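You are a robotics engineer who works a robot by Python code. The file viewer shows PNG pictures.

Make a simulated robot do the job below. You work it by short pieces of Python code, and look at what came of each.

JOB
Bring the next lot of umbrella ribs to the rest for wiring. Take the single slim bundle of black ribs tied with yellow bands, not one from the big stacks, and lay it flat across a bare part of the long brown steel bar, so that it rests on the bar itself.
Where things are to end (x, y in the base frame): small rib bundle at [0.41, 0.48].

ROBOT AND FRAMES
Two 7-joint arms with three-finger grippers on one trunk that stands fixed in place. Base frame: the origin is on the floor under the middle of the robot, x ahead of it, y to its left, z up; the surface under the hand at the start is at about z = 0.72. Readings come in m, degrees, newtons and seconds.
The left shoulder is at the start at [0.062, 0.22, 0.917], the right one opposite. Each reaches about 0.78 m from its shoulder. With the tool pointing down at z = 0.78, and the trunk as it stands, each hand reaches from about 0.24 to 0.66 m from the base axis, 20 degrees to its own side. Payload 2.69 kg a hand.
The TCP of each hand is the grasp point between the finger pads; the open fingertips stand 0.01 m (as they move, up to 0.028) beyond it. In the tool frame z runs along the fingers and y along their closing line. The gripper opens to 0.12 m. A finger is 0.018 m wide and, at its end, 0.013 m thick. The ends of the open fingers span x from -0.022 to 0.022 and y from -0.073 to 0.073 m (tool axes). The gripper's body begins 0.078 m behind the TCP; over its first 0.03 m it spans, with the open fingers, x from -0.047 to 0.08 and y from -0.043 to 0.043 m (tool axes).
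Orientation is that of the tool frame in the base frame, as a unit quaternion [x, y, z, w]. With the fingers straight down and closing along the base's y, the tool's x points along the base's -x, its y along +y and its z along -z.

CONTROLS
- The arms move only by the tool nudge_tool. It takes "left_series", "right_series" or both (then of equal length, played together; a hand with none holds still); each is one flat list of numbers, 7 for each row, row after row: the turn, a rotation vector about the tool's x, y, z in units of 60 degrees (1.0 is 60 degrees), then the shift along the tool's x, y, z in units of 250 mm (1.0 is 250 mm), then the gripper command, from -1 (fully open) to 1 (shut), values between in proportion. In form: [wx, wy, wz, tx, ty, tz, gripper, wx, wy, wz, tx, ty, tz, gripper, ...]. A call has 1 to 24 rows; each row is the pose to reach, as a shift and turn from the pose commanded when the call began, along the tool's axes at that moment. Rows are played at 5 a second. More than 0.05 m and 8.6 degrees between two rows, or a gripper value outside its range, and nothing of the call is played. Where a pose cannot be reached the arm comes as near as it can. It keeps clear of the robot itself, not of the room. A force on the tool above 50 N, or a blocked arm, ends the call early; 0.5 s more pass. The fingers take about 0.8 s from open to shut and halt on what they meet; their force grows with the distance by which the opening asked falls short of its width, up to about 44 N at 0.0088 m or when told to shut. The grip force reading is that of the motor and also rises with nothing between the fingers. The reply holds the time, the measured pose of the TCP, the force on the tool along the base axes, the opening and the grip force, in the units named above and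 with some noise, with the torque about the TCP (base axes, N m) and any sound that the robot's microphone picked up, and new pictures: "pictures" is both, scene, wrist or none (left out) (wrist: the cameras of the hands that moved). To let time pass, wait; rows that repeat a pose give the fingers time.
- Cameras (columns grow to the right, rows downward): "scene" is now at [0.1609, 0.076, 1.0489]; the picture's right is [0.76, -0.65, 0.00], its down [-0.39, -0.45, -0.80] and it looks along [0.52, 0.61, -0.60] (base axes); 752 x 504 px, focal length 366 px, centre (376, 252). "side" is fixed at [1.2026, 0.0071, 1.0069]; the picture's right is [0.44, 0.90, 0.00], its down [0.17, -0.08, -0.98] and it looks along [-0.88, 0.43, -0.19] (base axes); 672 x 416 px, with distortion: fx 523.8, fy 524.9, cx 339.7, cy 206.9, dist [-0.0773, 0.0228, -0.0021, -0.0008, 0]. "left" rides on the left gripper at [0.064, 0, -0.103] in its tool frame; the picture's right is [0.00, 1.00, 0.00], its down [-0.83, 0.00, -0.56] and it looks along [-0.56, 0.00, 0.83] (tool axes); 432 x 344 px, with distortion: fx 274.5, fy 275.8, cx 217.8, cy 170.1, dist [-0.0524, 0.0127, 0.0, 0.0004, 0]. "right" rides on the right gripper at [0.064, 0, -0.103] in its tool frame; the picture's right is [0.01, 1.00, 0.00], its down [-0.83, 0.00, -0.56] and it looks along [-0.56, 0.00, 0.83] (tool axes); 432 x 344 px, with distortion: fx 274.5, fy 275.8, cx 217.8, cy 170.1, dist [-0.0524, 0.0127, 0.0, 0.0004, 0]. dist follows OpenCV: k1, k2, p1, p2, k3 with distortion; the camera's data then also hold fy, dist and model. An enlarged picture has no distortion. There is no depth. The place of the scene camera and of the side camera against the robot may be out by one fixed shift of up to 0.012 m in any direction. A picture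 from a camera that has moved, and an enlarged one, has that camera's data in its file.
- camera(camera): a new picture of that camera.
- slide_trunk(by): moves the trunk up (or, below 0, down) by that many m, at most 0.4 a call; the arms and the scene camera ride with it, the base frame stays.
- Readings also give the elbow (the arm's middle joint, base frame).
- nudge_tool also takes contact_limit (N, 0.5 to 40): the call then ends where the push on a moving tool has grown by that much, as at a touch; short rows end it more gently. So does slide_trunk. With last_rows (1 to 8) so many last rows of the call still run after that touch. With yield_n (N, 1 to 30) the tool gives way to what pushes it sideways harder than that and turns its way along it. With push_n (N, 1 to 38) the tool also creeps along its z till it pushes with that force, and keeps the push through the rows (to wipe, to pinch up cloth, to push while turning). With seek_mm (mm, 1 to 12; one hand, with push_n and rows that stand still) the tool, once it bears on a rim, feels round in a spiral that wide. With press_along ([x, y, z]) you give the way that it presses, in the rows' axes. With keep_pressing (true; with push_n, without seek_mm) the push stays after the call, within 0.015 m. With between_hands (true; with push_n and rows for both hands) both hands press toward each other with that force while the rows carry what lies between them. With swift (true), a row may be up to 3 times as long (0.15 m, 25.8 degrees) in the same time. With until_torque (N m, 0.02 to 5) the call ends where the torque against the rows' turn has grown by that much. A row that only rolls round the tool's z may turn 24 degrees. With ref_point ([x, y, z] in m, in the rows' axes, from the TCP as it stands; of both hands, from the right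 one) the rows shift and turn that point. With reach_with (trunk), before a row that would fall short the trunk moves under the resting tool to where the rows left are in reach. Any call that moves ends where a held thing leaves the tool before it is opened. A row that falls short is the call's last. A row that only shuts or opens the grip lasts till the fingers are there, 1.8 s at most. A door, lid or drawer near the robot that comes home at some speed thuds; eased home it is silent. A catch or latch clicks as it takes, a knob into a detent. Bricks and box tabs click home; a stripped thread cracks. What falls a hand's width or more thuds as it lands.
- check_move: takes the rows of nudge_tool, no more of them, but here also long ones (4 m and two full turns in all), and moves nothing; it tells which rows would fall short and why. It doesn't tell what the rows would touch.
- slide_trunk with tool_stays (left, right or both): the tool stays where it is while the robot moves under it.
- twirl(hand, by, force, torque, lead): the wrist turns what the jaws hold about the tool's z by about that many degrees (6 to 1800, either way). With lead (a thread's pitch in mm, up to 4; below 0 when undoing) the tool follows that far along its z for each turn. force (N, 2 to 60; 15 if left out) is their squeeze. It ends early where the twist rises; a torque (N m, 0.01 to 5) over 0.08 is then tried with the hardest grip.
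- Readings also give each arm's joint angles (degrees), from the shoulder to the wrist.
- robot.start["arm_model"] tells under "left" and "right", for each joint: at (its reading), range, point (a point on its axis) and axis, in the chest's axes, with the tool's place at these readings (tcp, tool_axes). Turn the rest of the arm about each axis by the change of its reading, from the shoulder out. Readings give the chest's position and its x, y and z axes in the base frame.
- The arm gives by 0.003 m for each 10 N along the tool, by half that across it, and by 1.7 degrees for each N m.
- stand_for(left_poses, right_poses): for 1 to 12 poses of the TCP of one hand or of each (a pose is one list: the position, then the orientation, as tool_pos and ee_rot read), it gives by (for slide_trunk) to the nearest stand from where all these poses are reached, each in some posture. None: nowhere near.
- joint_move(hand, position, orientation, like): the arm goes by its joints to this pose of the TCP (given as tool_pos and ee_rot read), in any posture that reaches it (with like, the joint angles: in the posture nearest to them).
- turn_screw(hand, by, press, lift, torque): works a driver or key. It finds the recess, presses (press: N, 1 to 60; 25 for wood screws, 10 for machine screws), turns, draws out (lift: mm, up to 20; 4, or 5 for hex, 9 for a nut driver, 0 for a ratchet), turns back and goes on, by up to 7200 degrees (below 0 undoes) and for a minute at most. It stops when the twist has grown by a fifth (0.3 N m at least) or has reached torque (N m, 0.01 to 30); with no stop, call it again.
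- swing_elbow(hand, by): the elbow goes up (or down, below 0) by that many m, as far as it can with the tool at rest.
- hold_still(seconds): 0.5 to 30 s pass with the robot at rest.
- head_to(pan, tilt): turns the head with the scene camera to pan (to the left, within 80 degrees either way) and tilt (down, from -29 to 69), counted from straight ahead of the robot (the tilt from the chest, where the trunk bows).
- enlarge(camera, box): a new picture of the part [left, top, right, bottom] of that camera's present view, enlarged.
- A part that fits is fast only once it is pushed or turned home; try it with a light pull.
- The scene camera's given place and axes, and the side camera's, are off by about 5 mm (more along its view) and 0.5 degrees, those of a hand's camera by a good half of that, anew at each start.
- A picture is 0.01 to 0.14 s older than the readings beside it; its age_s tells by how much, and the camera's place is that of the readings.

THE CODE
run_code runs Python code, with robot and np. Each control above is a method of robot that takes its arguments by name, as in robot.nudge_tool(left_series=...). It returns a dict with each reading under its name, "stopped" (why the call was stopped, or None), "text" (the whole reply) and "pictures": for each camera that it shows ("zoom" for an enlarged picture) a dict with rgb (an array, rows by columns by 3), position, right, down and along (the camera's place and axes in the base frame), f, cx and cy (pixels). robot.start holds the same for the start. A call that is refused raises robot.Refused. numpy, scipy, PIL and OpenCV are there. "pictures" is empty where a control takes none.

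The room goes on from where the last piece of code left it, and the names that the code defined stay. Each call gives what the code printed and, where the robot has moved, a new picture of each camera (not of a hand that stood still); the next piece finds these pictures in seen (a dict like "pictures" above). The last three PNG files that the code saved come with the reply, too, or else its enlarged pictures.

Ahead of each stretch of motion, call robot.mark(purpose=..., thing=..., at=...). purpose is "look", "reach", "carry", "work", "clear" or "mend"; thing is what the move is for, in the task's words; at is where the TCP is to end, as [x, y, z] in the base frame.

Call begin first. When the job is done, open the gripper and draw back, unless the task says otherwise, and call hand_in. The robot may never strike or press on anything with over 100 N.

Request:
begin()

```text
The code runs in /workdir/runs/start0.
time_s: 0.0
left_tool_pos: [0.3139, 0.4655, 0.9827]
left_ee_rot: [0.0, 1.0, 0.001, 0.0]
left_force: [-0.1, 0.8, 0.7]
left_ft_torque: [-0.02, -0.01, -0.01]
left_gripper_width: 0.1203
left_grasp_force: 0.0
left_joint angles: [164.1, -6.9, -98.0, 84.0, -132.1, 104.6, 94.1]
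left_elbow: [0.2789, 0.2152, 1.1177]
right_tool_pos: [0.4672, 0.0235, 0.9336]
right_ee_rot: [0.0, 1.0, 0.0, 0.0]
right_force: [0.2, 0.4, 0.3]
right_ft_torque: [0.01, 0.01, -0.03]
right_gripper_width: 0.1198
right_grasp_force: 0.1
right_joint angles: [163.3, -5.1, 65.0, 51.5, -41.0, -97.2, 50.1]
right_elbow: [0.2838, -0.1697, 1.1002]
trunk travel left (down, up): [-0.288, 0.149]
chest position: [0.045, -0.0001, 0.9264]
chest axes: [[0.853, 0.0003, -0.522], [-0.0004, 1.0, 0.0], [0.522, 0.0002, 0.853]]
head pan, tilt: [49.6, 36.6]
at 0 s; pictures: scene, right, left, side
```

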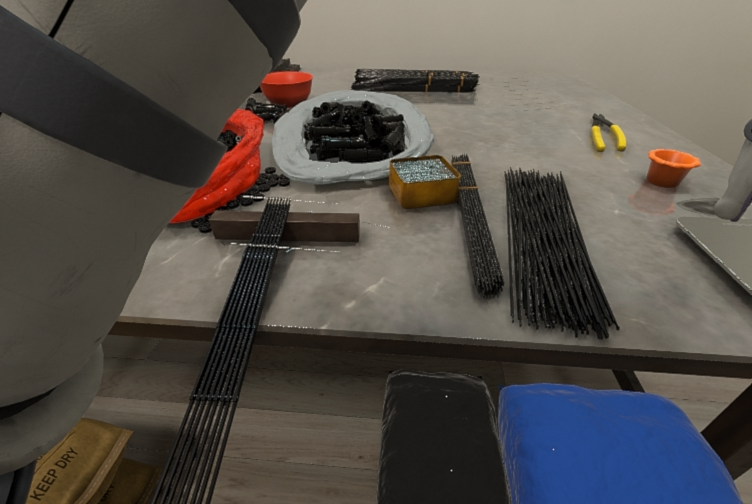

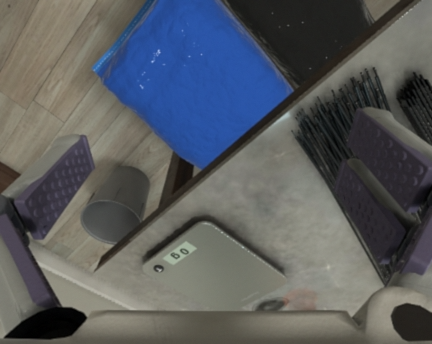

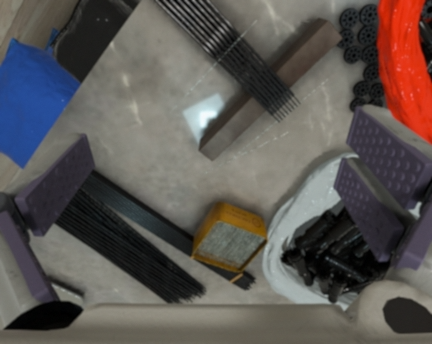

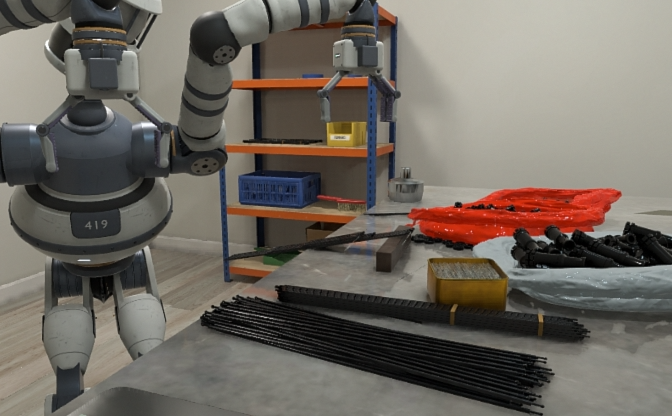

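```python
from PIL import Image
import cv2, json
S=robot.start
for k,v in S['pictures'].items():
    print(k,{a:b for a,b in v.items() if a!='rgb'})
print([k for k in S])
print(S['arm_model']['left'])
z1=robot.enlarge(camera='scene',box=[380,130,580,330])
z2=robot.enlarge(camera='scene',box=[190,160,410,307])
z3=robot.enlarge(camera='side',box=[260,220,620,380])
for i,z in enumerate([z1,z2,z3]):
    p=z['pictures']['zoom']; print({a:b for a,b in p.items() if a!='rgb'},p['rgb'].shape)
    Image.fromarray(p['rgb']).save(f'z{i}.png')
```

```text
scene {'position': array([0.1609, 0.076 , 1.0489]), 'right': array([ 0.7619, -0.6477,  0.    ]), 'down': array([-0.3859, -0.454 , -0.8031]), 'along': array([ 0.5202,  0.6119, -0.5958]), 'f': 366.5, 'cx': 376.0, 'cy': 252.0, 'age_s': 0.05}
right {'position': array([0.403 , 0.0219, 1.0363]), 'right': array([-7.e-03,  1.e+00, -6.e-04]), 'down': array([0.8312, 0.0062, 0.5559]), 'along': array([ 0.5559,  0.0034, -0.8313]), 'f': 274.5, 'cx': 217.8, 'cy': 170.1, 'fy': 275.8, 'dist': array([-0.0524,  0.0127,  0.    ,  0.0004,  0.    ]), 'model': 'radial', 'age_s': 0.032}
left {'position': array([0.2488, 0.4678, 1.0877]), 'right': array([5.3e-03, 1.0e+00, 7.0e-04]), 'down': array([ 0.8315, -0.0048,  0.5556]), 'along': array([ 0.5555, -0.0024, -0.8315]), 'f': 274.5, 'cx': 217.8, 'cy': 170.1, 'fy': 275.8, 'dist': array([-0.0524,  0.0127,  0.    ,  0.0004,  0.    ]), 'model': 'radial', 'age_s': 0.036}
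side {'position': array([1.2026, 0.0071, 1.0069]), 'right': array([0.4357, 0.9001, 0.    ]), 'down': array([ 0.1716, -0.0831, -0.9817]), 'along': array([-0.8836,  0.4277, -0.1907]), 'f': 523.8, 'cx': 339.7, 'cy': 206.9, 'fy': 524.9, 'dist': array([-0.0773,  0.0228, -0.0021, -0.0008,  0.    ]), 'model': 'radial', 'age_s': 0.051}
['stopped', 'text', 'time_s', 'left_tool_pos', 'left_ee_rot', 'left_force', 'left_ft_torque', 'left_gripper_width', 'left_grasp_force', 'left_joint angles', 'left_elbow', 'right_tool_pos', 'right_ee_rot', 'right_force', 'right_ft_torque', 'right_gripper_width', 'right_grasp_force', 'right_joint angles', 'right_elbow', 'trunk travel left (down, up)', 'chest position', 'chest axes', 'head pan, tilt', 'pictures', 'arm_model']
{'at': [164.08, -6.85, -98.05, 83.98, -132.12, 104.57, 94.05], 'range': [[-66.0, 170.0], [-23.0, 147.0], [-147.0, 147.0], [2.0, 144.0], [-164.0, 164.0], [-115.0, 115.0], [-172.0, 172.0]], 'point': [[0.02, 0.1542, 0.0], [0.02, 0.2202, 0.0], [0.0438, 0.2098, 0.0834], [0.0964, 0.2133, 0.2823], [0.0981, 0.29, 0.3304], [0.0847, 0.4664, 0.3763], [0.1135, 0.4665, 0.3294]], 'axis': [[0.0, -1.0, 0.0], [-0.9617, 0.0, 0.2742], [-0.2723, 0.1193, -0.9548], [-0.9568, -0.139, 0.2555], [0.0731, -0.9651, -0.2513], [-0.8505, 0.0713, -0.5211], [-0.5225, -0.001, 0.8526]], 'slides': [False, False, False, False, False, False, False], 'tcp': [0.1999, 0.4667, 0.1884], 'tool_axes': [[-0.8526, 0.0007, -0.5225], [0.0001, 1.0, 0.0012], [0.5225, 0.001, -0.8526]]}
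{'position': array([0.1609, 0.076 , 1.0489]), 'right': array([ 0.7619, -0.6477,  0.    ]), 'down': array([-0.3859, -0.454 , -0.8031]), 'along': array([ 0.5202,  0.6119, -0.5958]), 'f': 923.5, 'cx': 113.9, 'cy': 307.4, 'age_s': 0.05} (504, 752, 3)
{'position': array([0.1609, 0.076 , 1.0489]), 'right': array([ 0.7619, -0.6477,  0.    ]), 'down': array([-0.3859, -0.454 , -0.8031]), 'along': array([ 0.5202,  0.6119, -0.5958]), 'f': 1252.7, 'cx': 635.8, 'cy': 315.2, 'age_s': 0.05} (504, 752, 3)
{'position': array([1.2026, 0.0071, 1.0069]), 'right': array([0.4357, 0.9001, 0.    ]), 'down': array([ 0.1716, -0.0831, -0.9817]), 'along': array([-0.8836,  0.4277, -0.1907]), 'f': 951.5, 'cx': 146.2, 'cy': 33.7, 'age_s': 0.051} (416, 672, 3)
at 0 s; pictures: z0.png, z1.png, z2.png
```

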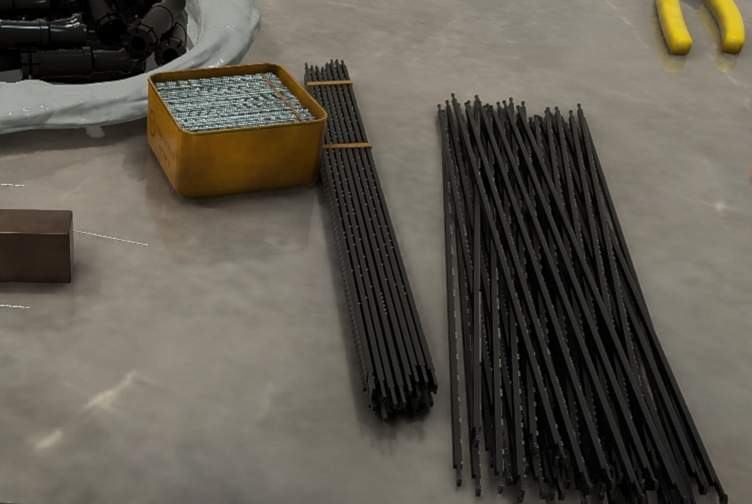

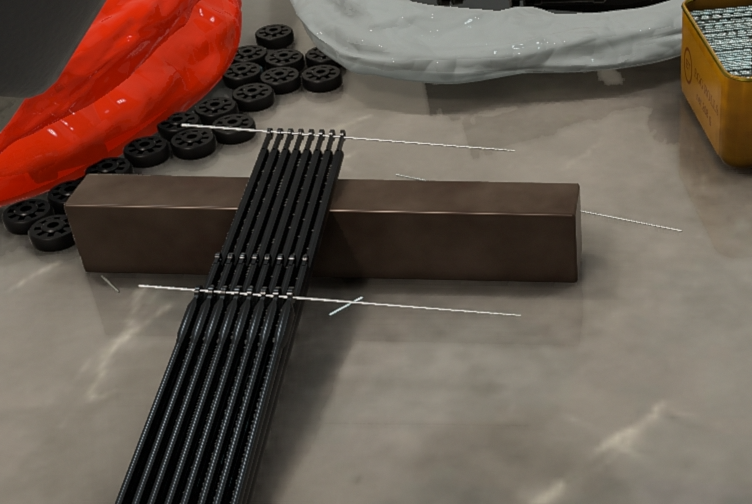

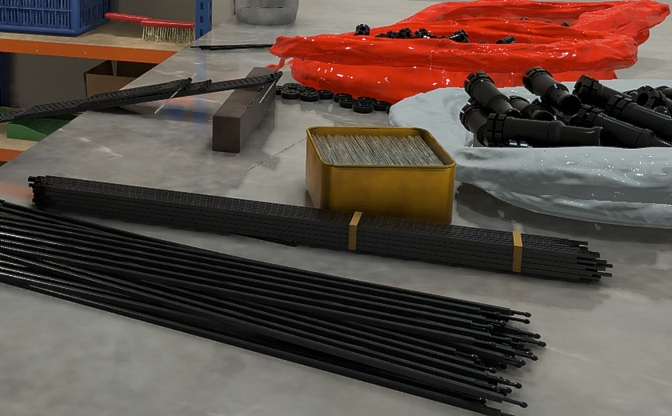

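```python
def ray(p,u,v):
    f=p['f']; fy=p.get('fy',f)
    if p.get('dist') is not None:
        K=np.array([[f,0,p['cx']],[0,fy,p['cy']],[0,0,1]])
        x,y=cv2.undistortPoints(np.array([[[u,v]]],float),K,np.array(p['dist'],float))[0,0]
    else: x,y=(u-p['cx'])/f,(v-p['cy'])/fy
    d=np.array(p['along'])+x*np.array(p['right'])+y*np.array(p['down'])
    return np.array(p['position']),d/np.linalg.norm(d)
def onz(p,u,v,z):
    o,d=ray(p,u,v); return o+d*(z-o[2])/d[2]
def tri(*obs):
    A=np.zeros((3,3));b=np.zeros(3);R=[]
    for p,u,v in obs:
        o,d=ray(p,u,v);M=np.eye(3)-np.outer(d,d);A+=M;b+=M@o;R.append((o,M))
    x=np.linalg.solve(A,b)
    return x.round(4),[round(float(np.linalg.norm(M@(x-o))),4) for o,M in R]
def proj(p,X):
    d=np.array(X)-p['position']; x=d@p['right']/(d@p['along']); y=d@p['down']/(d@p['along'])
    if p.get('dist') is not None:
        k1,k2,p1,p2,k3=p['dist']; r2=x*x+y*y; s=1+k1*r2+k2*r2*r2+k3*r2**3
        x,y=x*s+2*p1*x*y+p2*(r2+2*x*x), y*s+p1*(r2+2*y*y)+2*p2*x*y
    return np.array([p['cx']+p['f']*x,p['cy']+p.get('fy',p['f'])*y])
Z1,Z2,Z3=[z['pictures']['zoom'] for z in (z1,z2,z3)]
L1=robot.enlarge(camera='left',box=[160,10,360,170])['pictures']['zoom']
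L2=robot.enlarge(camera='left',box=[70,150,280,317])['pictures']['zoom']
R1=robot.enlarge(camera='right',box=[282,40,432,160])['pictures']['zoom']
for i,p in enumerate([L1,L2,R1]):
    print(p['rgb'].shape)
    im=Image.fromarray(p['rgb']); im.resize((im.width*2,im.height*2),Image.LANCZOS).save(f'z{i}.png')
```

```text
(343, 432, 3)
(343, 432, 3)
(343, 432, 3)
at 0 s; pictures: z0.png, z1.png, z2.png
```

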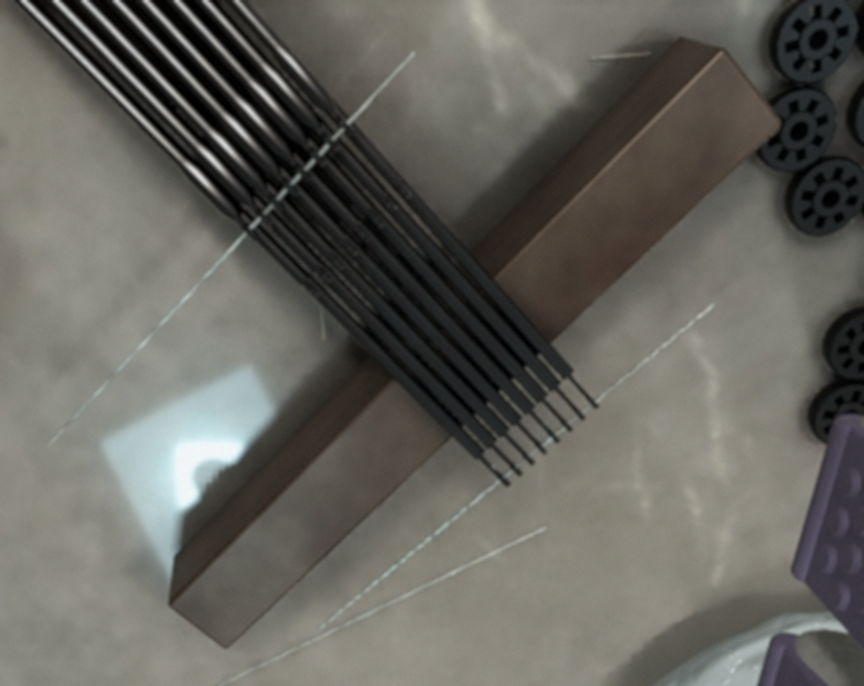

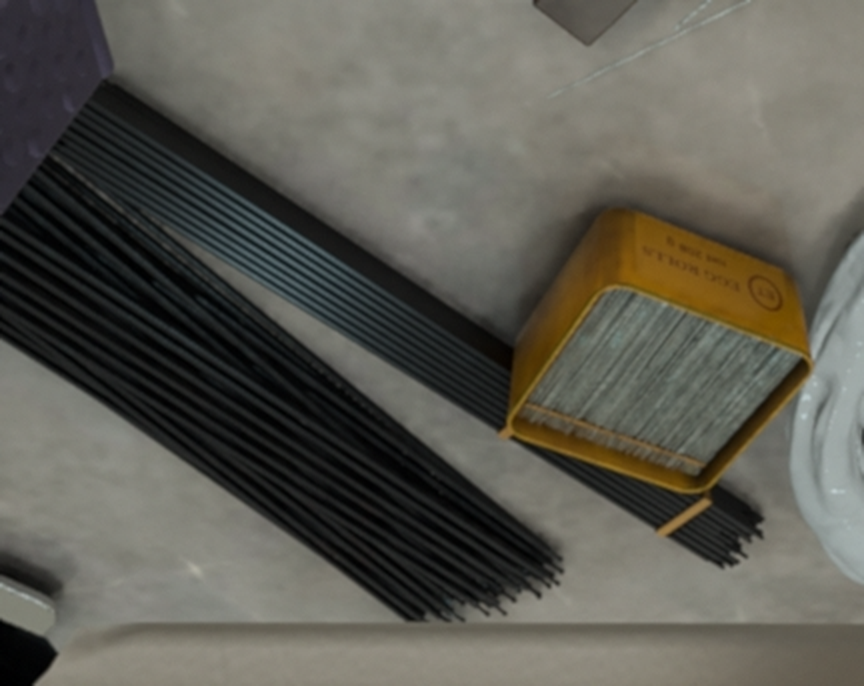

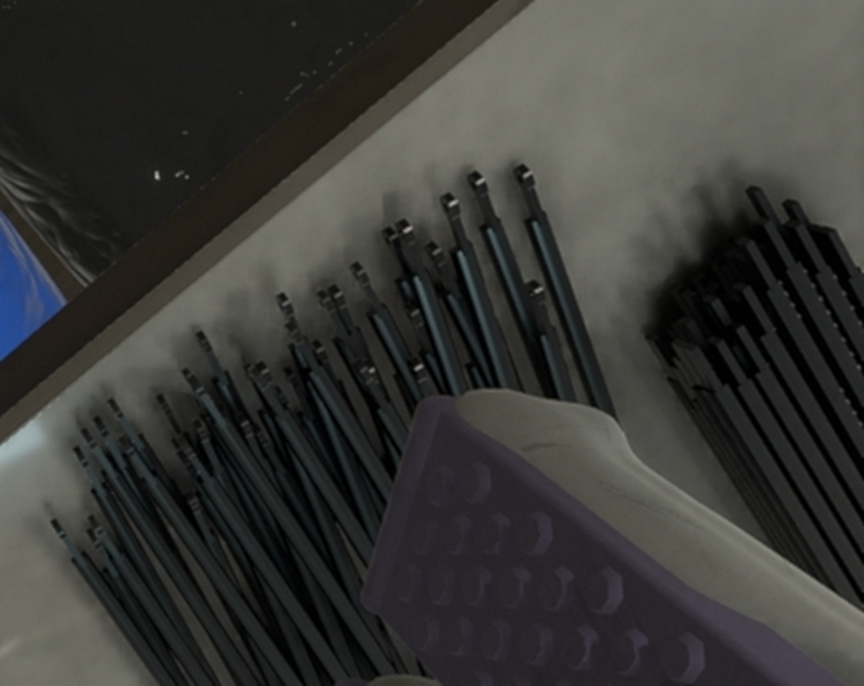

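```python
def h(p,u,v): return (p,(u+.5)/2-.5,(v+.5)/2-.5)
print('bar right near top',tri((Z2,580,213),h(L1,170,603),(Z3,213,117)))
print('bar right far top',tri((Z2,579,184),h(L1,226,648),(Z3,240,118)))
print('bar left near top',tri((Z2,66,206),h(L1,722,48)))
print('bar left far top',tri((Z2,86,174),h(L1,783,124)))
print('bar right near bot',tri((Z2,577,282),h(L1,178,549),(Z3,213,151)))
print('bar left near bot',tri((Z2,84,271),h(L1,682,37)))
print('far band top right',tri((Z1,352,82),h(L2,660,532),(Z3,518,246)))
print('far band top left',tri((Z1,308,83),h(L2,708,500),(Z3,517,233)))
print('near band top right',tri((Z1,371,145),h(L2,502,434),(Z3,353,225)))
print('near band top left',tri((Z1,324,146),(Z3,359,212)))
print('rib tip right',tri((Z2,343,131),h(L1,507,484)))
print('rib tip left',tri((Z2,270,129),h(L1,597,405)))
print('wire1 end',tri((Z2,514,150),h(L1,322,628)))
print('wire2 end',tri((Z2,520,315),h(L1,50,443)))
print('wire2 left end',tri((Z2,139,286),h(L1,414,53)))
print('wire3 end',tri((Z2,681,230),h(L2,549,96)))
for z in (0.72,0.74,0.745,0.75):
    print(z,[onz(Z1,u,v,z).round(4) for u,v in [(367,388),(437,385),(305,66),(345,62)]])
```

```text
bar right near top (array([0.4407, 0.4438, 0.7573]), [0.0038, 0.005, 0.003])
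bar right far top (array([0.457 , 0.463 , 0.7578]), [0.003, 0.0051, 0.0035])
bar left near top (array([0.2741, 0.5841, 0.7663]), [0.0018, 0.0018])
bar left far top (array([0.2905, 0.6027, 0.7678]), [0.0021, 0.0021])
bar right near bot (array([0.4386, 0.4449, 0.722 ]), [0.003, 0.0051, 0.0032])
bar left near bot (array([0.2738, 0.5851, 0.7323]), [0.0023, 0.0023])
far band top right (array([0.7685, 0.4932, 0.7438]), [0.0049, 0.0063, 0.0021])
far band top left (array([0.7451, 0.518 , 0.7407]), [0.0054, 0.006, 0.0019])
near band top right (array([0.6899, 0.4156, 0.7434]), [0.0044, 0.0063, 0.003])
near band top left (array([0.6708, 0.4401, 0.7432]), [0.0006, 0.0006])
rib tip right (array([0.3842, 0.5411, 0.7812]), [0.0002, 0.0002])
rib tip left (array([0.3603, 0.563 , 0.7818]), [0.0003, 0.0003])
wire1 end (array([0.439 , 0.4898, 0.7725]), [0.0018, 0.0018])
wire2 end (array([0.3816, 0.4065, 0.7558]), [0.0005, 0.0005])
wire2 left end (array([0.2747, 0.5089, 0.7646]), [0.002, 0.002])
wire3 end (array([0.4976, 0.4418, 0.7285]), [0.0022, 0.0022])
0.72 [array([0.5043, 0.271 , 0.72  ]), array([0.5349, 0.2481, 0.72  ]), array([0.8247, 0.5845, 0.72  ]), array([0.8605, 0.5667, 0.72  ])]
0.74 [array([0.4835, 0.2591, 0.74  ]), array([0.5122, 0.2377, 0.74  ]), array([0.7843, 0.5535, 0.74  ]), array([0.818 , 0.5368, 0.74  ])]
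0.745 [array([0.4782, 0.2562, 0.745 ]), array([0.5065, 0.2351, 0.745 ]), array([0.7742, 0.5458, 0.745 ]), array([0.8073, 0.5294, 0.745 ])]
0.75 [array([0.473 , 0.2532, 0.75  ]), array([0.5008, 0.2324, 0.75  ]), array([0.7641, 0.5381, 0.75  ]), array([0.7967, 0.5219, 0.75  ])]
at 0 s; pictures: none, as the robot has not moved
```

```python
def zoom(cam,box,name,scale=1):
    p=robot.enlarge(camera=cam,box=box)['pictures']['zoom']
    im=Image.fromarray(p['rgb'])
    if scale!=1: im=im.resize((im.width*scale,im.height*scale),Image.LANCZOS)
    a=np.array(im).astype(float)/255
    Image.fromarray((255*a**0.7).astype(np.uint8)).save(name)
    return p
A1=zoom('scene',[380,140,490,214],'z0.png')
A2=zoom('side',[415,240,600,355],'z1.png',2)
A3=zoom('side',[265,210,425,309],'z2.png',2)
```

```text
at 0 s; pictures: z0.png, z1.png, z2.png
```

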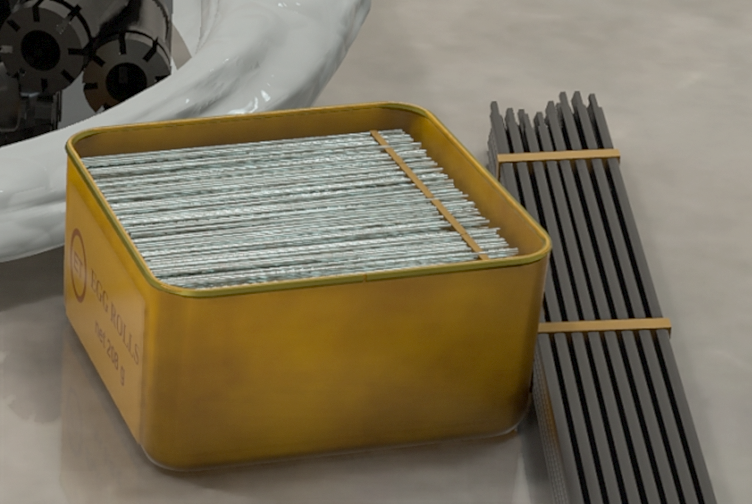

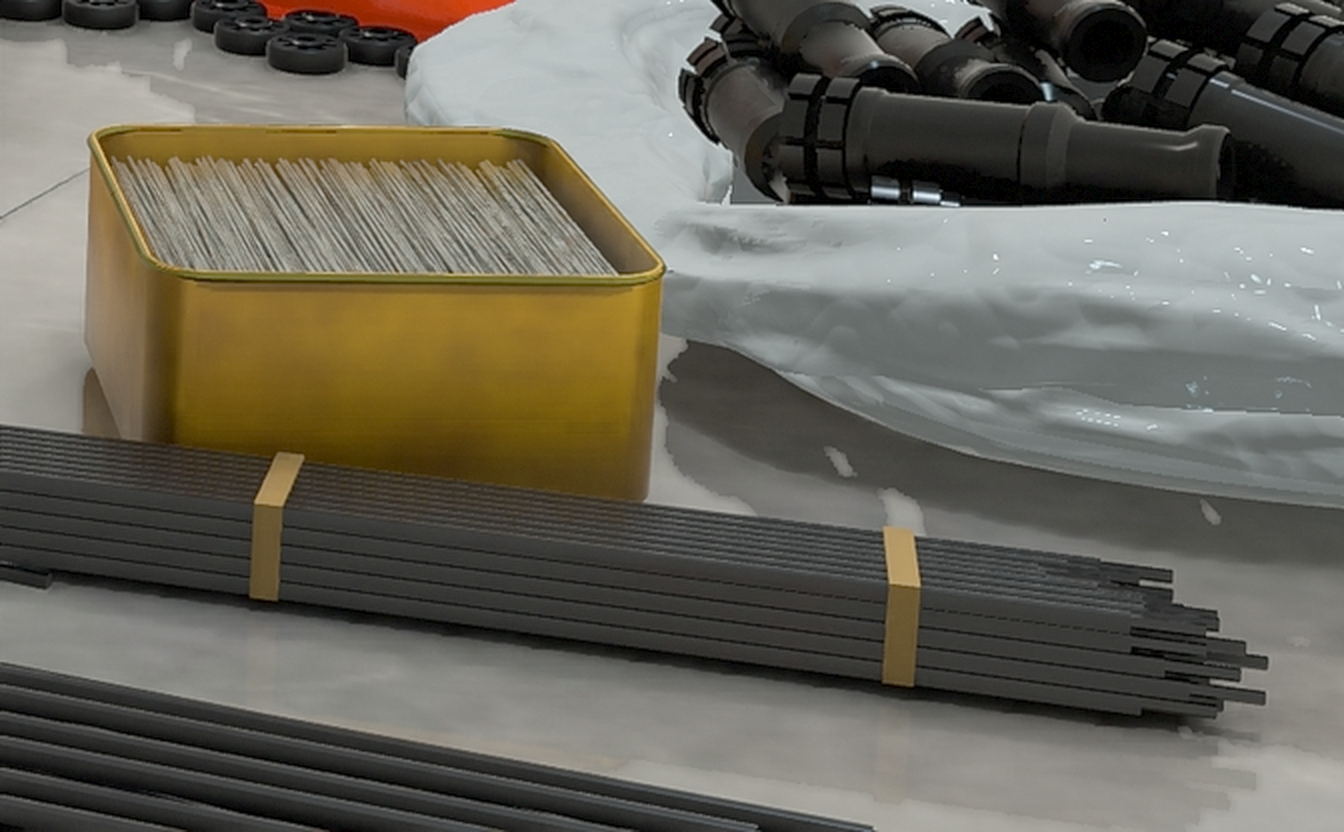

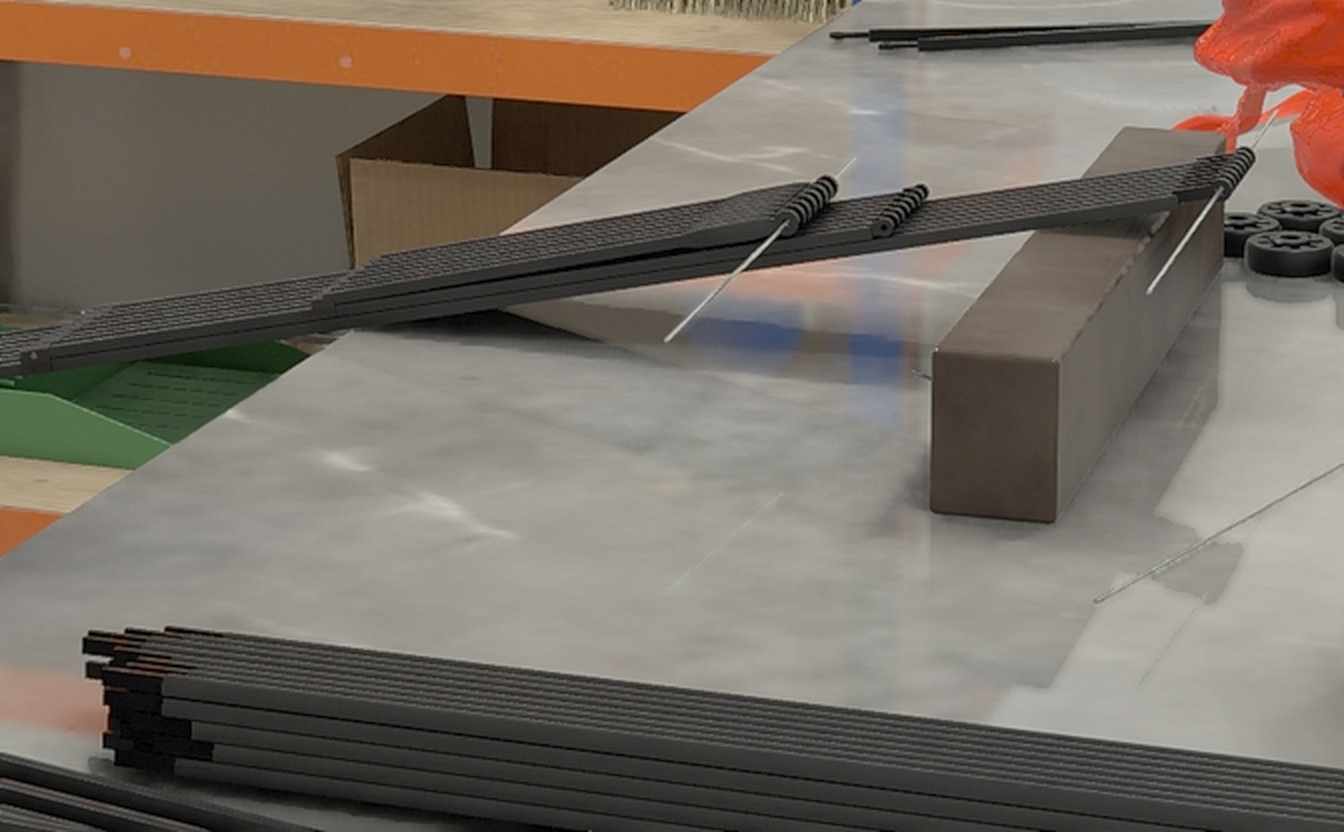

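```python
B1=zoom('scene',[260,80,450,207],'z0.png')
B2=zoom('scene',[445,245,545,312],'z1.png')
B3=zoom('left',[230,140,420,310],'z2.png',2)
```

```text
at 0 s; pictures: z0.png, z1.png, z2.png
```

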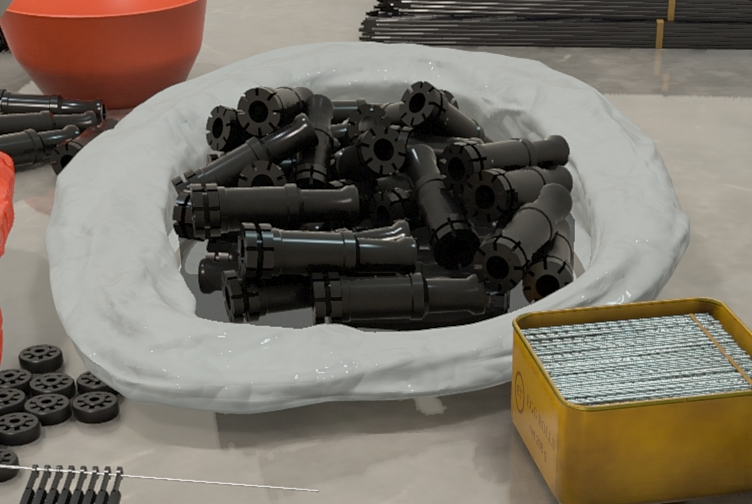

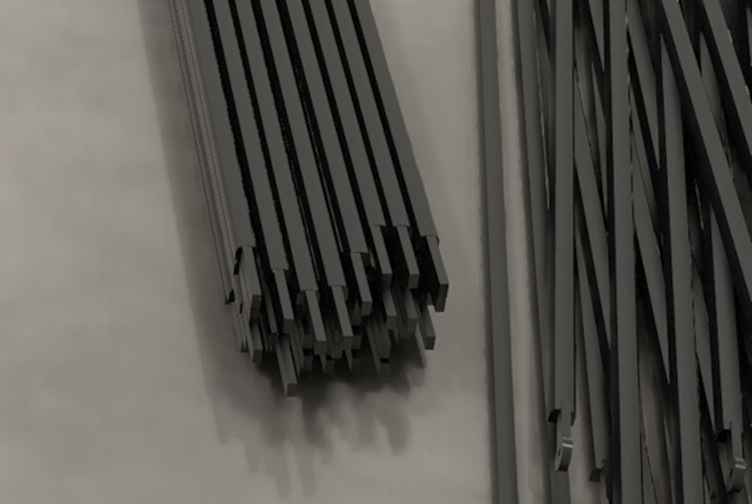

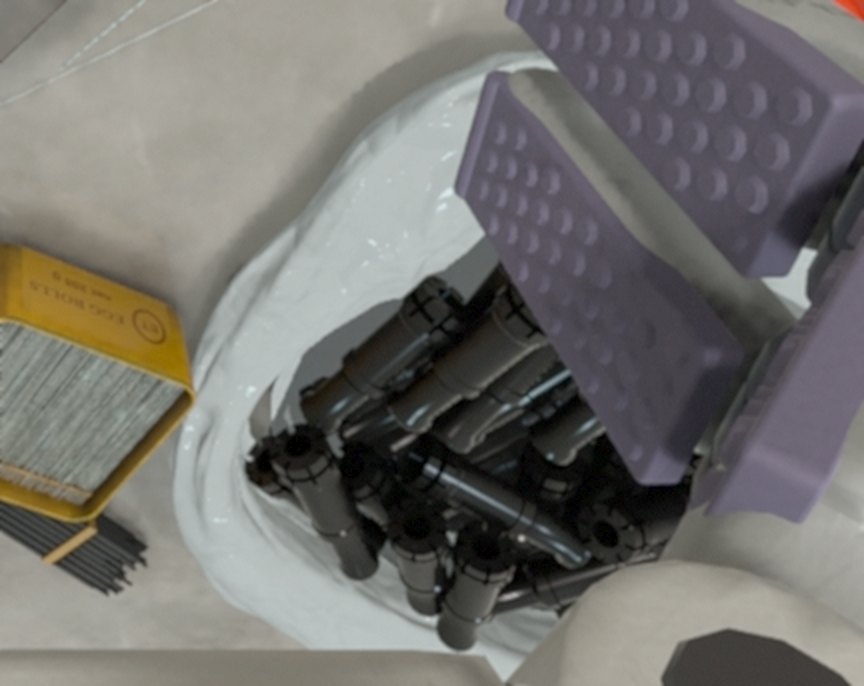

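```python
from scipy.optimize import least_squares
from scipy.spatial.transform import Rotation as Rot
for p in (Z1,Z2,A1,B1,B2,S['pictures']['scene']): p['cam']='scene'
for p in (Z3,A2,A3,S['pictures']['side']): p['cam']='side'
for p in (L1,L2,B3,S['pictures']['left']): p['cam']='left'
for p in (R1,S['pictures']['right']): p['cam']='right'
obs={
'bRNT':[(Z2,580,213),h(L1,170,603),h(A3,934,351)],
'bRFT':[(Z2,579,184),h(L1,226,648),h(A3,1059,360)],
'bLNT':[(Z2,65,206),h(L1,722,48),h(A3,1124,127)],
'bLFT':[(Z2,86,174),h(L1,783,124),h(A3,1226,131)],
'bRNB':[(Z2,577,282),h(L1,178,549),h(A3,931,513)],
'bLNB':[(Z2,84,271),h(L1,682,37)],
'fbR':[(A1,618,152),h(L2,660,532),h(A2,904,586)],
'fbL':[(A1,498,157),h(L2,708,500),h(A2,898,528)],
'nbR':[(A1,670,322),h(L2,502,434),h(A2,268,504)],
'w1':[(Z2,514,150),h(L1,322,628),h(A3,1149,293)],
'w1L':[(Z2,181,125),h(L1,714,305)],
'w2':[(Z2,520,315),h(L1,50,443),h(A3,667,341)],
'w2L':[(Z2,139,286),h(L1,414,53),h(A3,856,157)],
'w3':[(Z2,681,230),h(L2,549,96),h(A3,1096,601)],
'tipR':[(Z2,343,133),h(L1,506,483),h(A3,1224,188)],
'st1':[(Z1,459,484),h(R1,524,173)],
'st2':[(Z1,478,493),h(R1,477,180)],
'st3':[(B2,565,452),h(R1,535,292)],
}
cams=['scene','side','left','right']
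def corr(p,c):
    k=cams.index(p['cam']); d=c[6*k:6*k+6]
    M=np.array([p['right'],p['down'],p['along']]).T
    M2=M@Rot.from_rotvec(d[3:]).as_matrix()
    q=dict(p); q['position']=np.array(p['position'])+(M@d[:3] if k>=2 else d[:3]); q['right'],q['down'],q['along']=M2.T
    return q
def solve():
    names=list(obs)
    X0=np.array([tri(*obs[n])[0] for n in names])
    sig=np.array(([.009]*3+[.006]*3)*2+([.003]*3+[.004]*3)*2)
    def res(x):
        c=x[:24];X=dict(zip(names,x[24:].reshape(-1,3)));r=list(c/sig)
        for n in names:
            for p,u,v in obs[n]:
                r+=list((proj(corr(p,c),X[n])-[u,v])/max(1.0,p['f']*0.001))
        for n in ('bRFT','bLNT','bLFT'): r.append((X[n][2]-X['bRNT'][2])/.0004)
        r.append((X['bRNB'][2]-X['bLNB'][2])/.0005); r.append((X['bRNB'][2]+.0005-X['w3'][2])/.0007)
        r.append((X['fbR'][2]-X['nbR'][2])/.0005); r.append((X['fbR'][2]-X['fbL'][2])/.0005)
        return np.array(r)
    s=least_squares(res,np.r_[np.zeros(24),X0.ravel()],x_scale=.01)
    print('cost',s.cost); print(s.x[:24].reshape(4,6).round(4))
    X=dict(zip(names,s.x[24:].reshape(-1,3)))
    for n in names: print(n,X[n].round(4))
    return s.x[:24],X
C,X=solve()
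```

```text
cost 19.746117793105594
[[ 0.0054  0.0049 -0.0137  0.001   0.0004  0.0019]
 [-0.001  -0.0066 -0.0029  0.0013 -0.0006 -0.0008]
 [-0.      0.0002 -0.0013 -0.0018 -0.0004 -0.0013]
 [ 0.0002  0.0004 -0.0005 -0.0003  0.0004 -0.0002]]
bRNT [0.4399 0.4397 0.7549]
bRFT [0.4559 0.4591 0.7549]
bLNT [0.2771 0.5878 0.7548]
bLFT [0.2944 0.6078 0.755 ]
bRNB [0.4377 0.4406 0.7199]
bLNB [0.2771 0.5888 0.7201]
fbR [0.7658 0.4912 0.7401]
fbL [0.7413 0.5154 0.7391]
nbR [0.6872 0.4133 0.7403]
w1 [0.4436 0.4903 0.7629]
w1L [0.3366 0.5938 0.7707]
w2 [0.3842 0.4051 0.7482]
w2L [0.2775 0.5096 0.7547]
w3 [0.5014 0.4417 0.7203]
tipR [0.3895 0.544  0.7684]
st1 [0.4763 0.2011 0.7178]
st2 [0.4778 0.1921 0.7179]
st3 [0.4984 0.2074 0.7256]
at 0 s; pictures: none, as the robot has not moved
```

```python
from PIL import ImageDraw
def ortho(p,z,x0=0.2,x1=0.9,y0=0.15,y1=0.8,res=0.0008):
    xs=np.arange(x0,x1,res);ys=np.arange(y1,y0,-res)
    XX,YY=np.meshgrid(xs,ys);P=np.stack([XX,YY,np.full_like(XX,z)],-1)
    uv=proj(p,P.reshape(-1,3)).reshape(2,*XX.shape).astype(np.float32)
    a=cv2.remap(np.ascontiguousarray(p['rgb']),uv[0],uv[1],cv2.INTER_CUBIC)
    im=Image.fromarray((255*(a/255)**.7).astype(np.uint8));d=ImageDraw.Draw(im)
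    for x in np.arange(np.ceil(x0*20)/20,x1,.05): d.line([((x-x0)/res,0),((x-x0)/res,im.height)],fill=(0,160,255));d.text(((x-x0)/res+2,2),f'{x:.2f}')
    for y in np.arange(np.ceil(y0*20)/20,y1,.05): d.line([(0,(y1-y)/res),(im.width,(y1-y)/res)],fill=(0,160,255));d.text((2,(y1-y)/res+2),f'{y:.2f}')
    return im
SC=corr(S['pictures']['scene'],C);LC=corr(S['pictures']['left'],C);SD=corr(S['pictures']['side'],C)
ortho(SC,0.74).save('z0.png');ortho(LC,0.75).save('z1.png')
D1=zoom('side',[440,205,640,329],'z2.png',2);D1['cam']='side'
zt=0.74
for nm,p,pts in [('near tips',B2,[(255,297),(288,320),(320,341),(346,336),(366,303),(386,275),(412,276),(443,285)]),('near body',B2,[(247,247),(279,270),(311,290),(337,287),(358,253),(378,227),(404,227),(433,236)]),('far tips',A1,[(494,102),(509,109),(523,109),(539,113),(551,102),(563,92),(577,92),(592,94)])]:
    q=np.array([onz(corr(p,C),u,v,zt) for u,v in pts]);print(nm,q[:,:2].round(4).tolist(),q.mean(0).round(4))
print('tin',tri((corr(A1,C),172,291),(corr(L2,C),305,144),(corr(A2,C),48,66)),tri((corr(A1,C),72,137),(corr(L2,C),404,180),(corr(A2,C),268,67)),tri((corr(A1,C),545,254),(corr(L2,C),255,214),(corr(A2,C),82,136)))
```

```text
near tips [[0.4764, 0.2535], [0.4759, 0.2467], [0.4757, 0.2405], [0.4798, 0.2385], [0.4887, 0.2411], [0.497, 0.243], [0.4999, 0.2401], [0.5019, 0.2356]] [0.4869 0.2424 0.74  ]
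near body [[0.4855, 0.2619], [0.4848, 0.255], [0.4847, 0.2487], [0.4885, 0.2464], [0.4981, 0.2492], [0.5062, 0.251], [0.5095, 0.2482], [0.5111, 0.2437]] [0.496  0.2505 0.74  ]
far tips [[0.7697, 0.5414], [0.7688, 0.5347], [0.772, 0.5319], [0.7733, 0.5267], [0.783, 0.5299], [0.7923, 0.5327], [0.7956, 0.5299], [0.7978, 0.5258]] [0.7816 0.5316 0.74  ]
tin (array([0.5576, 0.4661, 0.7713]), [0.0011, 0.0015, 0.0007]) (array([0.6018, 0.5503, 0.7711]), [0.0009, 0.0014, 0.001]) (array([0.6423, 0.422 , 0.7711]), [0.0012, 0.0014, 0.0004])
at 0 s; pictures: z0.png, z1.png, z2.png
```

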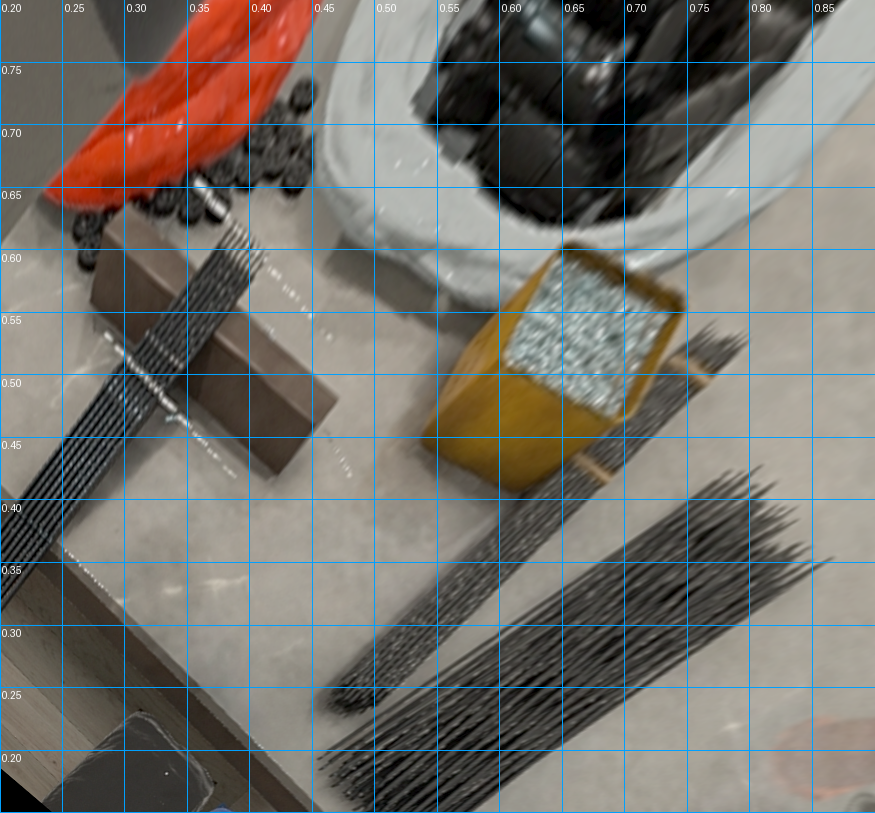

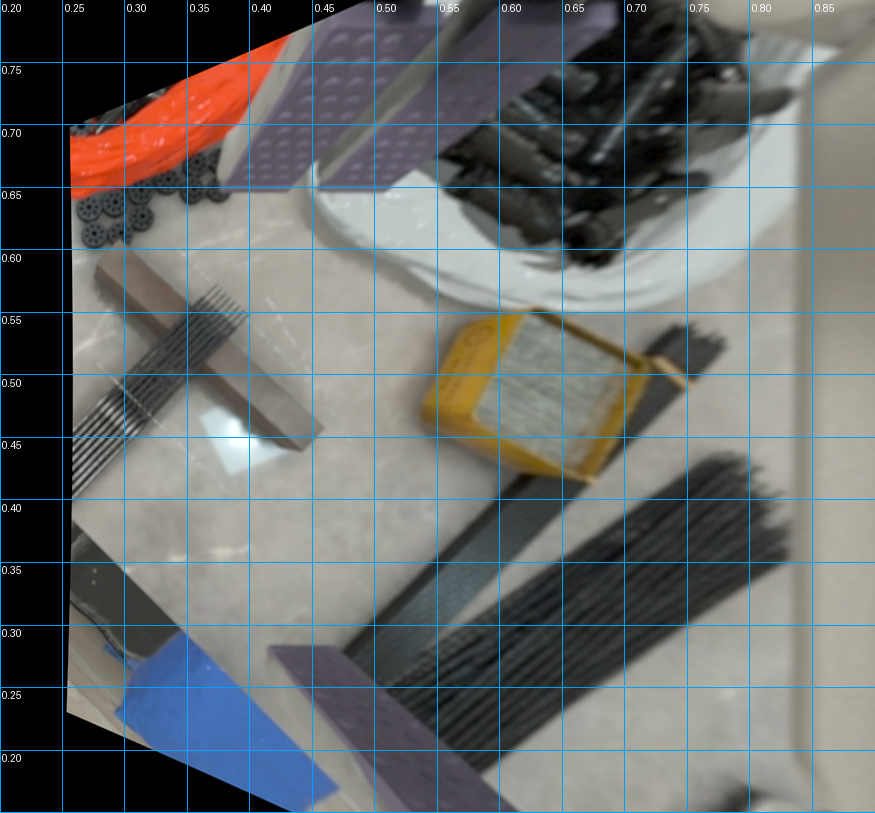

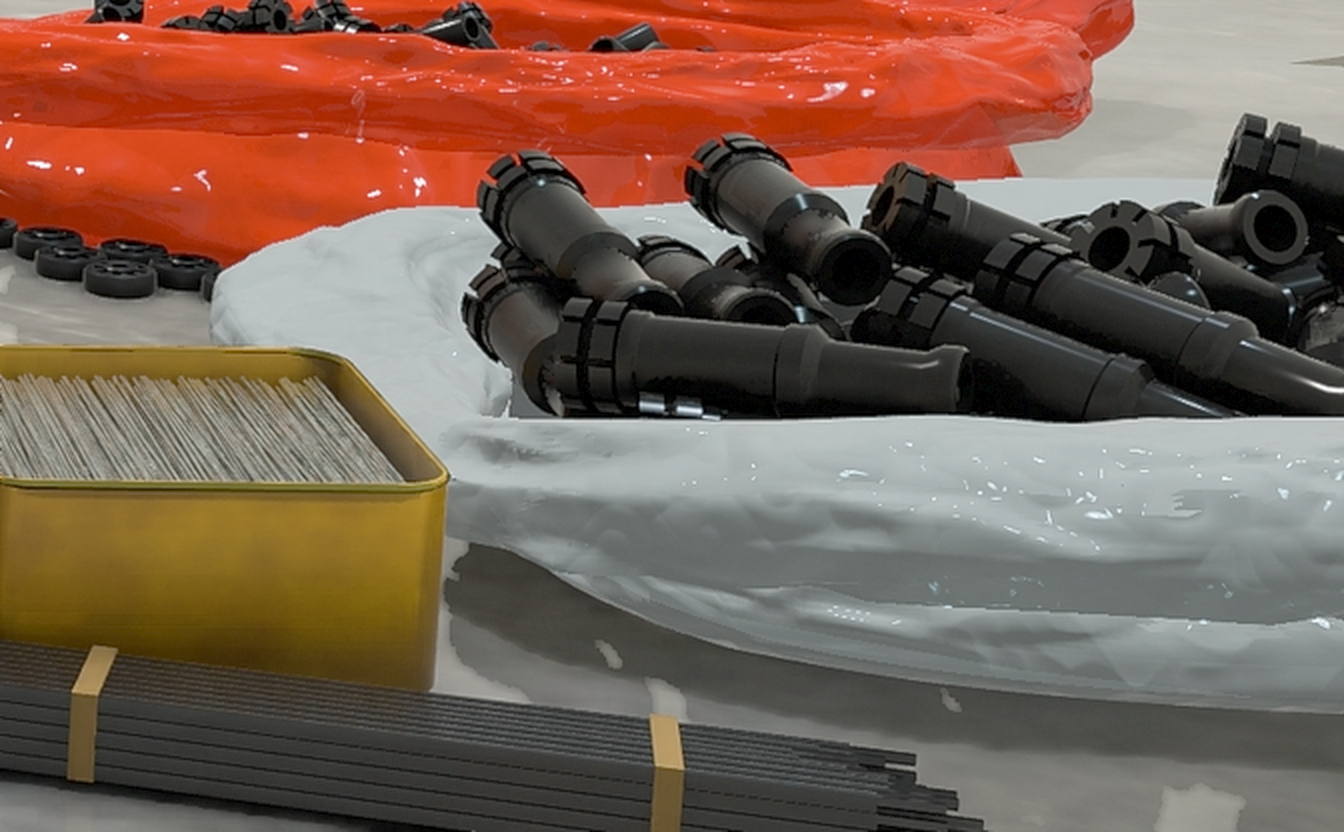

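```python
print('handle',tri((corr(B1,C),320,298),(corr(B3,C),223,149)),tri((corr(B1,C),483,296),(corr(B3,C),157,207)))
def Rdown(xaz,tilt=0):
    a=np.radians(xaz);x=np.array([np.cos(a),np.sin(a),0]);z=np.array([0,0,-1.]);y=np.cross(z,x)
    return Rot.from_matrix(np.array([x,y,z]).T)*Rot.from_euler('y',tilt,degrees=True)
def rows(P0,R0,poses):
    out=[]
    for P,R,g in poses:
        out+=list((R0.inv()*R).as_rotvec()/np.radians(60))+list(R0.inv().apply(np.array(P)-P0)/.25)+[g]
    return [float(v) for v in out]
P0=np.array(S['left_tool_pos']);R0=Rot.from_quat(S['left_ee_rot'])
for az in (224.5,44.5):
    q=list(Rdown(az).as_quat());q2=list(Rdown(az+3).as_quat())
    print(az,robot.stand_for(left_poses=[[.634,.387,.75]+q,[.634,.387,.84]+q,[.412,.482,.84]+q2,[.412,.482,.785]+q2,[.412,.482,.9]+q2])['text'])
    print(robot.check_move(left_series=rows(P0,R0,[([.48,.43,.92],Rdown((180+az)/2),0),([.634,.387,.84],Rdown(az),0),([.634,.387,.75],Rdown(az),0),([.634,.387,.84],Rdown(az),0),([.412,.482,.84],Rdown(az+3),0),([.412,.482,.785],Rdown(az+3),0)]))['text'])
```

```text
handle (array([0.561 , 0.6525, 0.7591]), [0.0015, 0.0015]) (array([0.6335, 0.6105, 0.7554]), [0.0003, 0.0003])
224.5 by: None
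left hand would fall short: row 2, 3, 4, 5 (row 2: joint 7 at its end (1 is at the shoulder); short by 0.097 m and 12.0 degrees; another posture of the arm reaches the last pose; with reach_with the robot looks for a place from which the rows are in reach)
44.5 by: None
left hand would fall short: row 2, 3, 4, 5 (row 2: the arm is stretched; short by 0.084 m and 31.0 degrees; another posture of the arm reaches the last pose; with reach_with the robot looks for a place from which the rows are in reach)
at 0 s; pictures: scene, side
```

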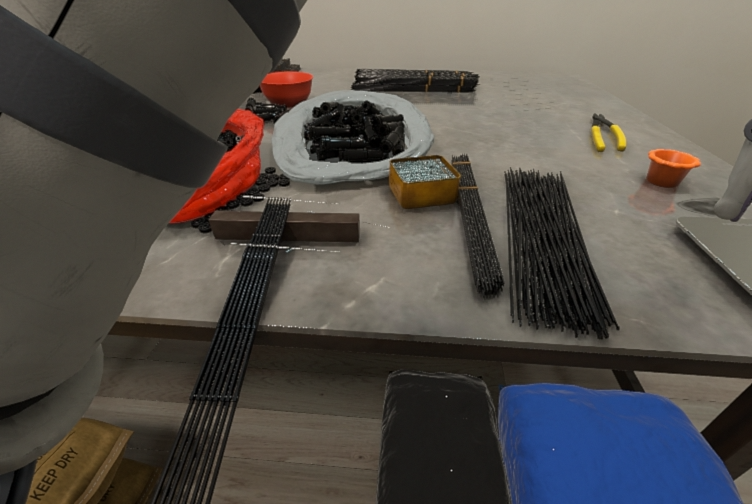

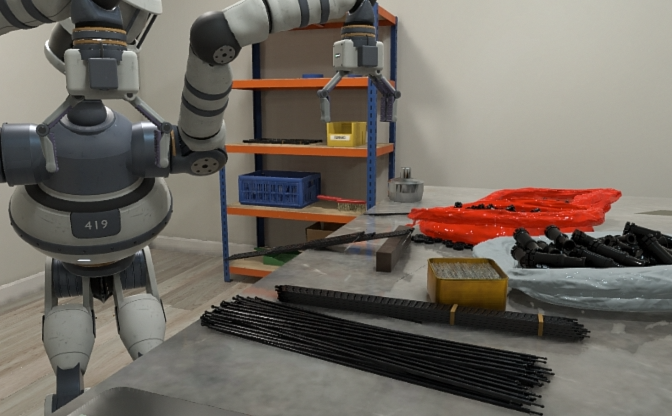

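```python
hd=np.radians(44.5);ax=np.array([np.cos(hd),np.sin(hd),0])
def Rg(opt,tilt,head=44.5):
    return Rdown(head,tilt) if opt=='B' else Rdown(head+180,-tilt)
print(Rg('A',20).apply([0,0,1]),Rg('B',20).apply([0,0,1]))
for opt in 'AB':
  for t in (0,8,12,15,18,21,25,30):
    R=Rg(opt,t);tip=np.array([.634,.387,.722+.022*np.sin(np.radians(t))]);P=tip-R.apply([0,0,.027])
    print(opt,t,P.round(3),robot.stand_for(left_poses=[list(P)+list(R.as_quat())])['text'],robot.stand_for(left_poses=[list(P+[0,0,.06]-.02*ax)+list(R.as_quat())])['text'])
```

```text
[ 0.24394602  0.23972509 -0.93969262] [ 0.24394602  0.23972509 -0.93969262]
A 0 [0.634 0.387 0.749] by: None by: None
A 8 [0.631 0.384 0.752] by: None by: None
A 12 [0.63  0.383 0.753] by: None by: None
A 15 [0.629 0.382 0.754] by: None by: 0.0
A 18 [0.628 0.381 0.754] by: 0.0 by: 0.0
A 21 [0.627 0.38  0.755] by: 0.0 by: 0.0
A 25 [0.626 0.379 0.756] by: 0.0 by: 0.0
A 30 [0.624 0.378 0.756] by: 0.0 by: 0.0
B 0 [0.634 0.387 0.749] by: None by: None
B 8 [0.631 0.384 0.752] by: None by: None
B 12 [0.63  0.383 0.753] by: None by: None
B 15 [0.629 0.382 0.754] by: None by: 0.0
B 18 [0.628 0.381 0.754] by: 0.0 by: 0.0
B 21 [0.627 0.38  0.755] by: 0.0 by: 0.0
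B 25 [0.626 0.379 0.756] by: 0.0 by: 0.0
B 30 [0.624 0.378 0.756] by: 0.0 by: 0.0
at 0 s; pictures: scene, side
```

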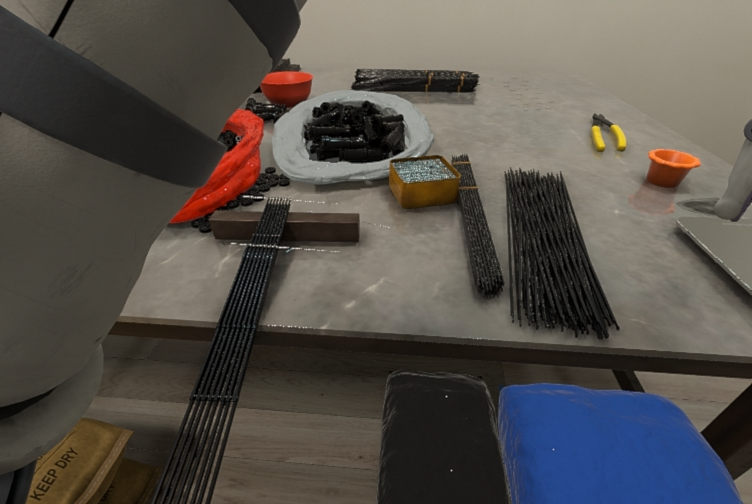

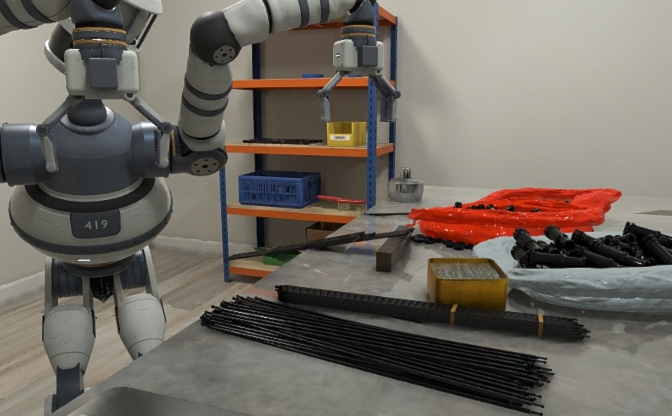

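```python
from scipy.spatial.transform import Slerp
for opt in 'AB':
  for t in (18,20,23):
    R=Rg(opt,t);tip=np.array([.634,.387,.722+.022*np.sin(np.radians(t))]);P=tip-R.apply([0,0,.027])
    R2=Rg(opt,t,47);Q=P+[.412-.634,.482-.387,.035]
    pre=P-R.apply([0,0,.08]);sl=Slerp([0,1],Rot.concatenate([R0,R]))
    ps=[(P0+(pre-P0)*s,sl(s),0) for s in (.25,.5,.75,1)]+[(P,R,0),(P+[0,0,.08]-.01*ax,R,0),(Q+[0,0,.05],R2,0),(Q,R2,0),(Q-R2.apply([0,0,.12]),R2,0)]
    print(opt,t,robot.check_move(left_series=rows(P0,R0,ps))['text'])
```

```text
A 18 left hand would fall short: row 4, 5, 6, 7 (row 4: joint 7 at its end (1 is at the shoulder); short by 0.034 m and 5.0 degrees; another posture of the arm reaches the last pose; with reach_with the robot looks for a place from which the rows are in reach)
A 20 left hand would fall short: row 4, 5, 6, 7 (row 4: joint 7 at its end (1 is at the shoulder); short by 0.029 m and 4.0 degrees; another posture of the arm reaches the last pose; with reach_with the robot looks for a place from which the rows are in reach)
A 23 left hand would fall short: row 3, 4, 5, 6, 7, 9 (row 3: the arm would meet the robot's body; short by 0.019 m and 3.0 degrees; another posture of the arm reaches the last pose; with reach_with the robot looks for a place from which the rows are in reach)
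B 18 every row is in reach
B 20 every row is in reach
B 23 left hand would fall short: row 9 (row 9: joint 1, 2 at its end (1 is at the shoulder); short by 0.021 m and 0.0 degrees; another posture of the arm reaches the last pose; with reach_with the robot looks for a place from which the rows are in reach)
at 0 s; pictures: scene, side
```

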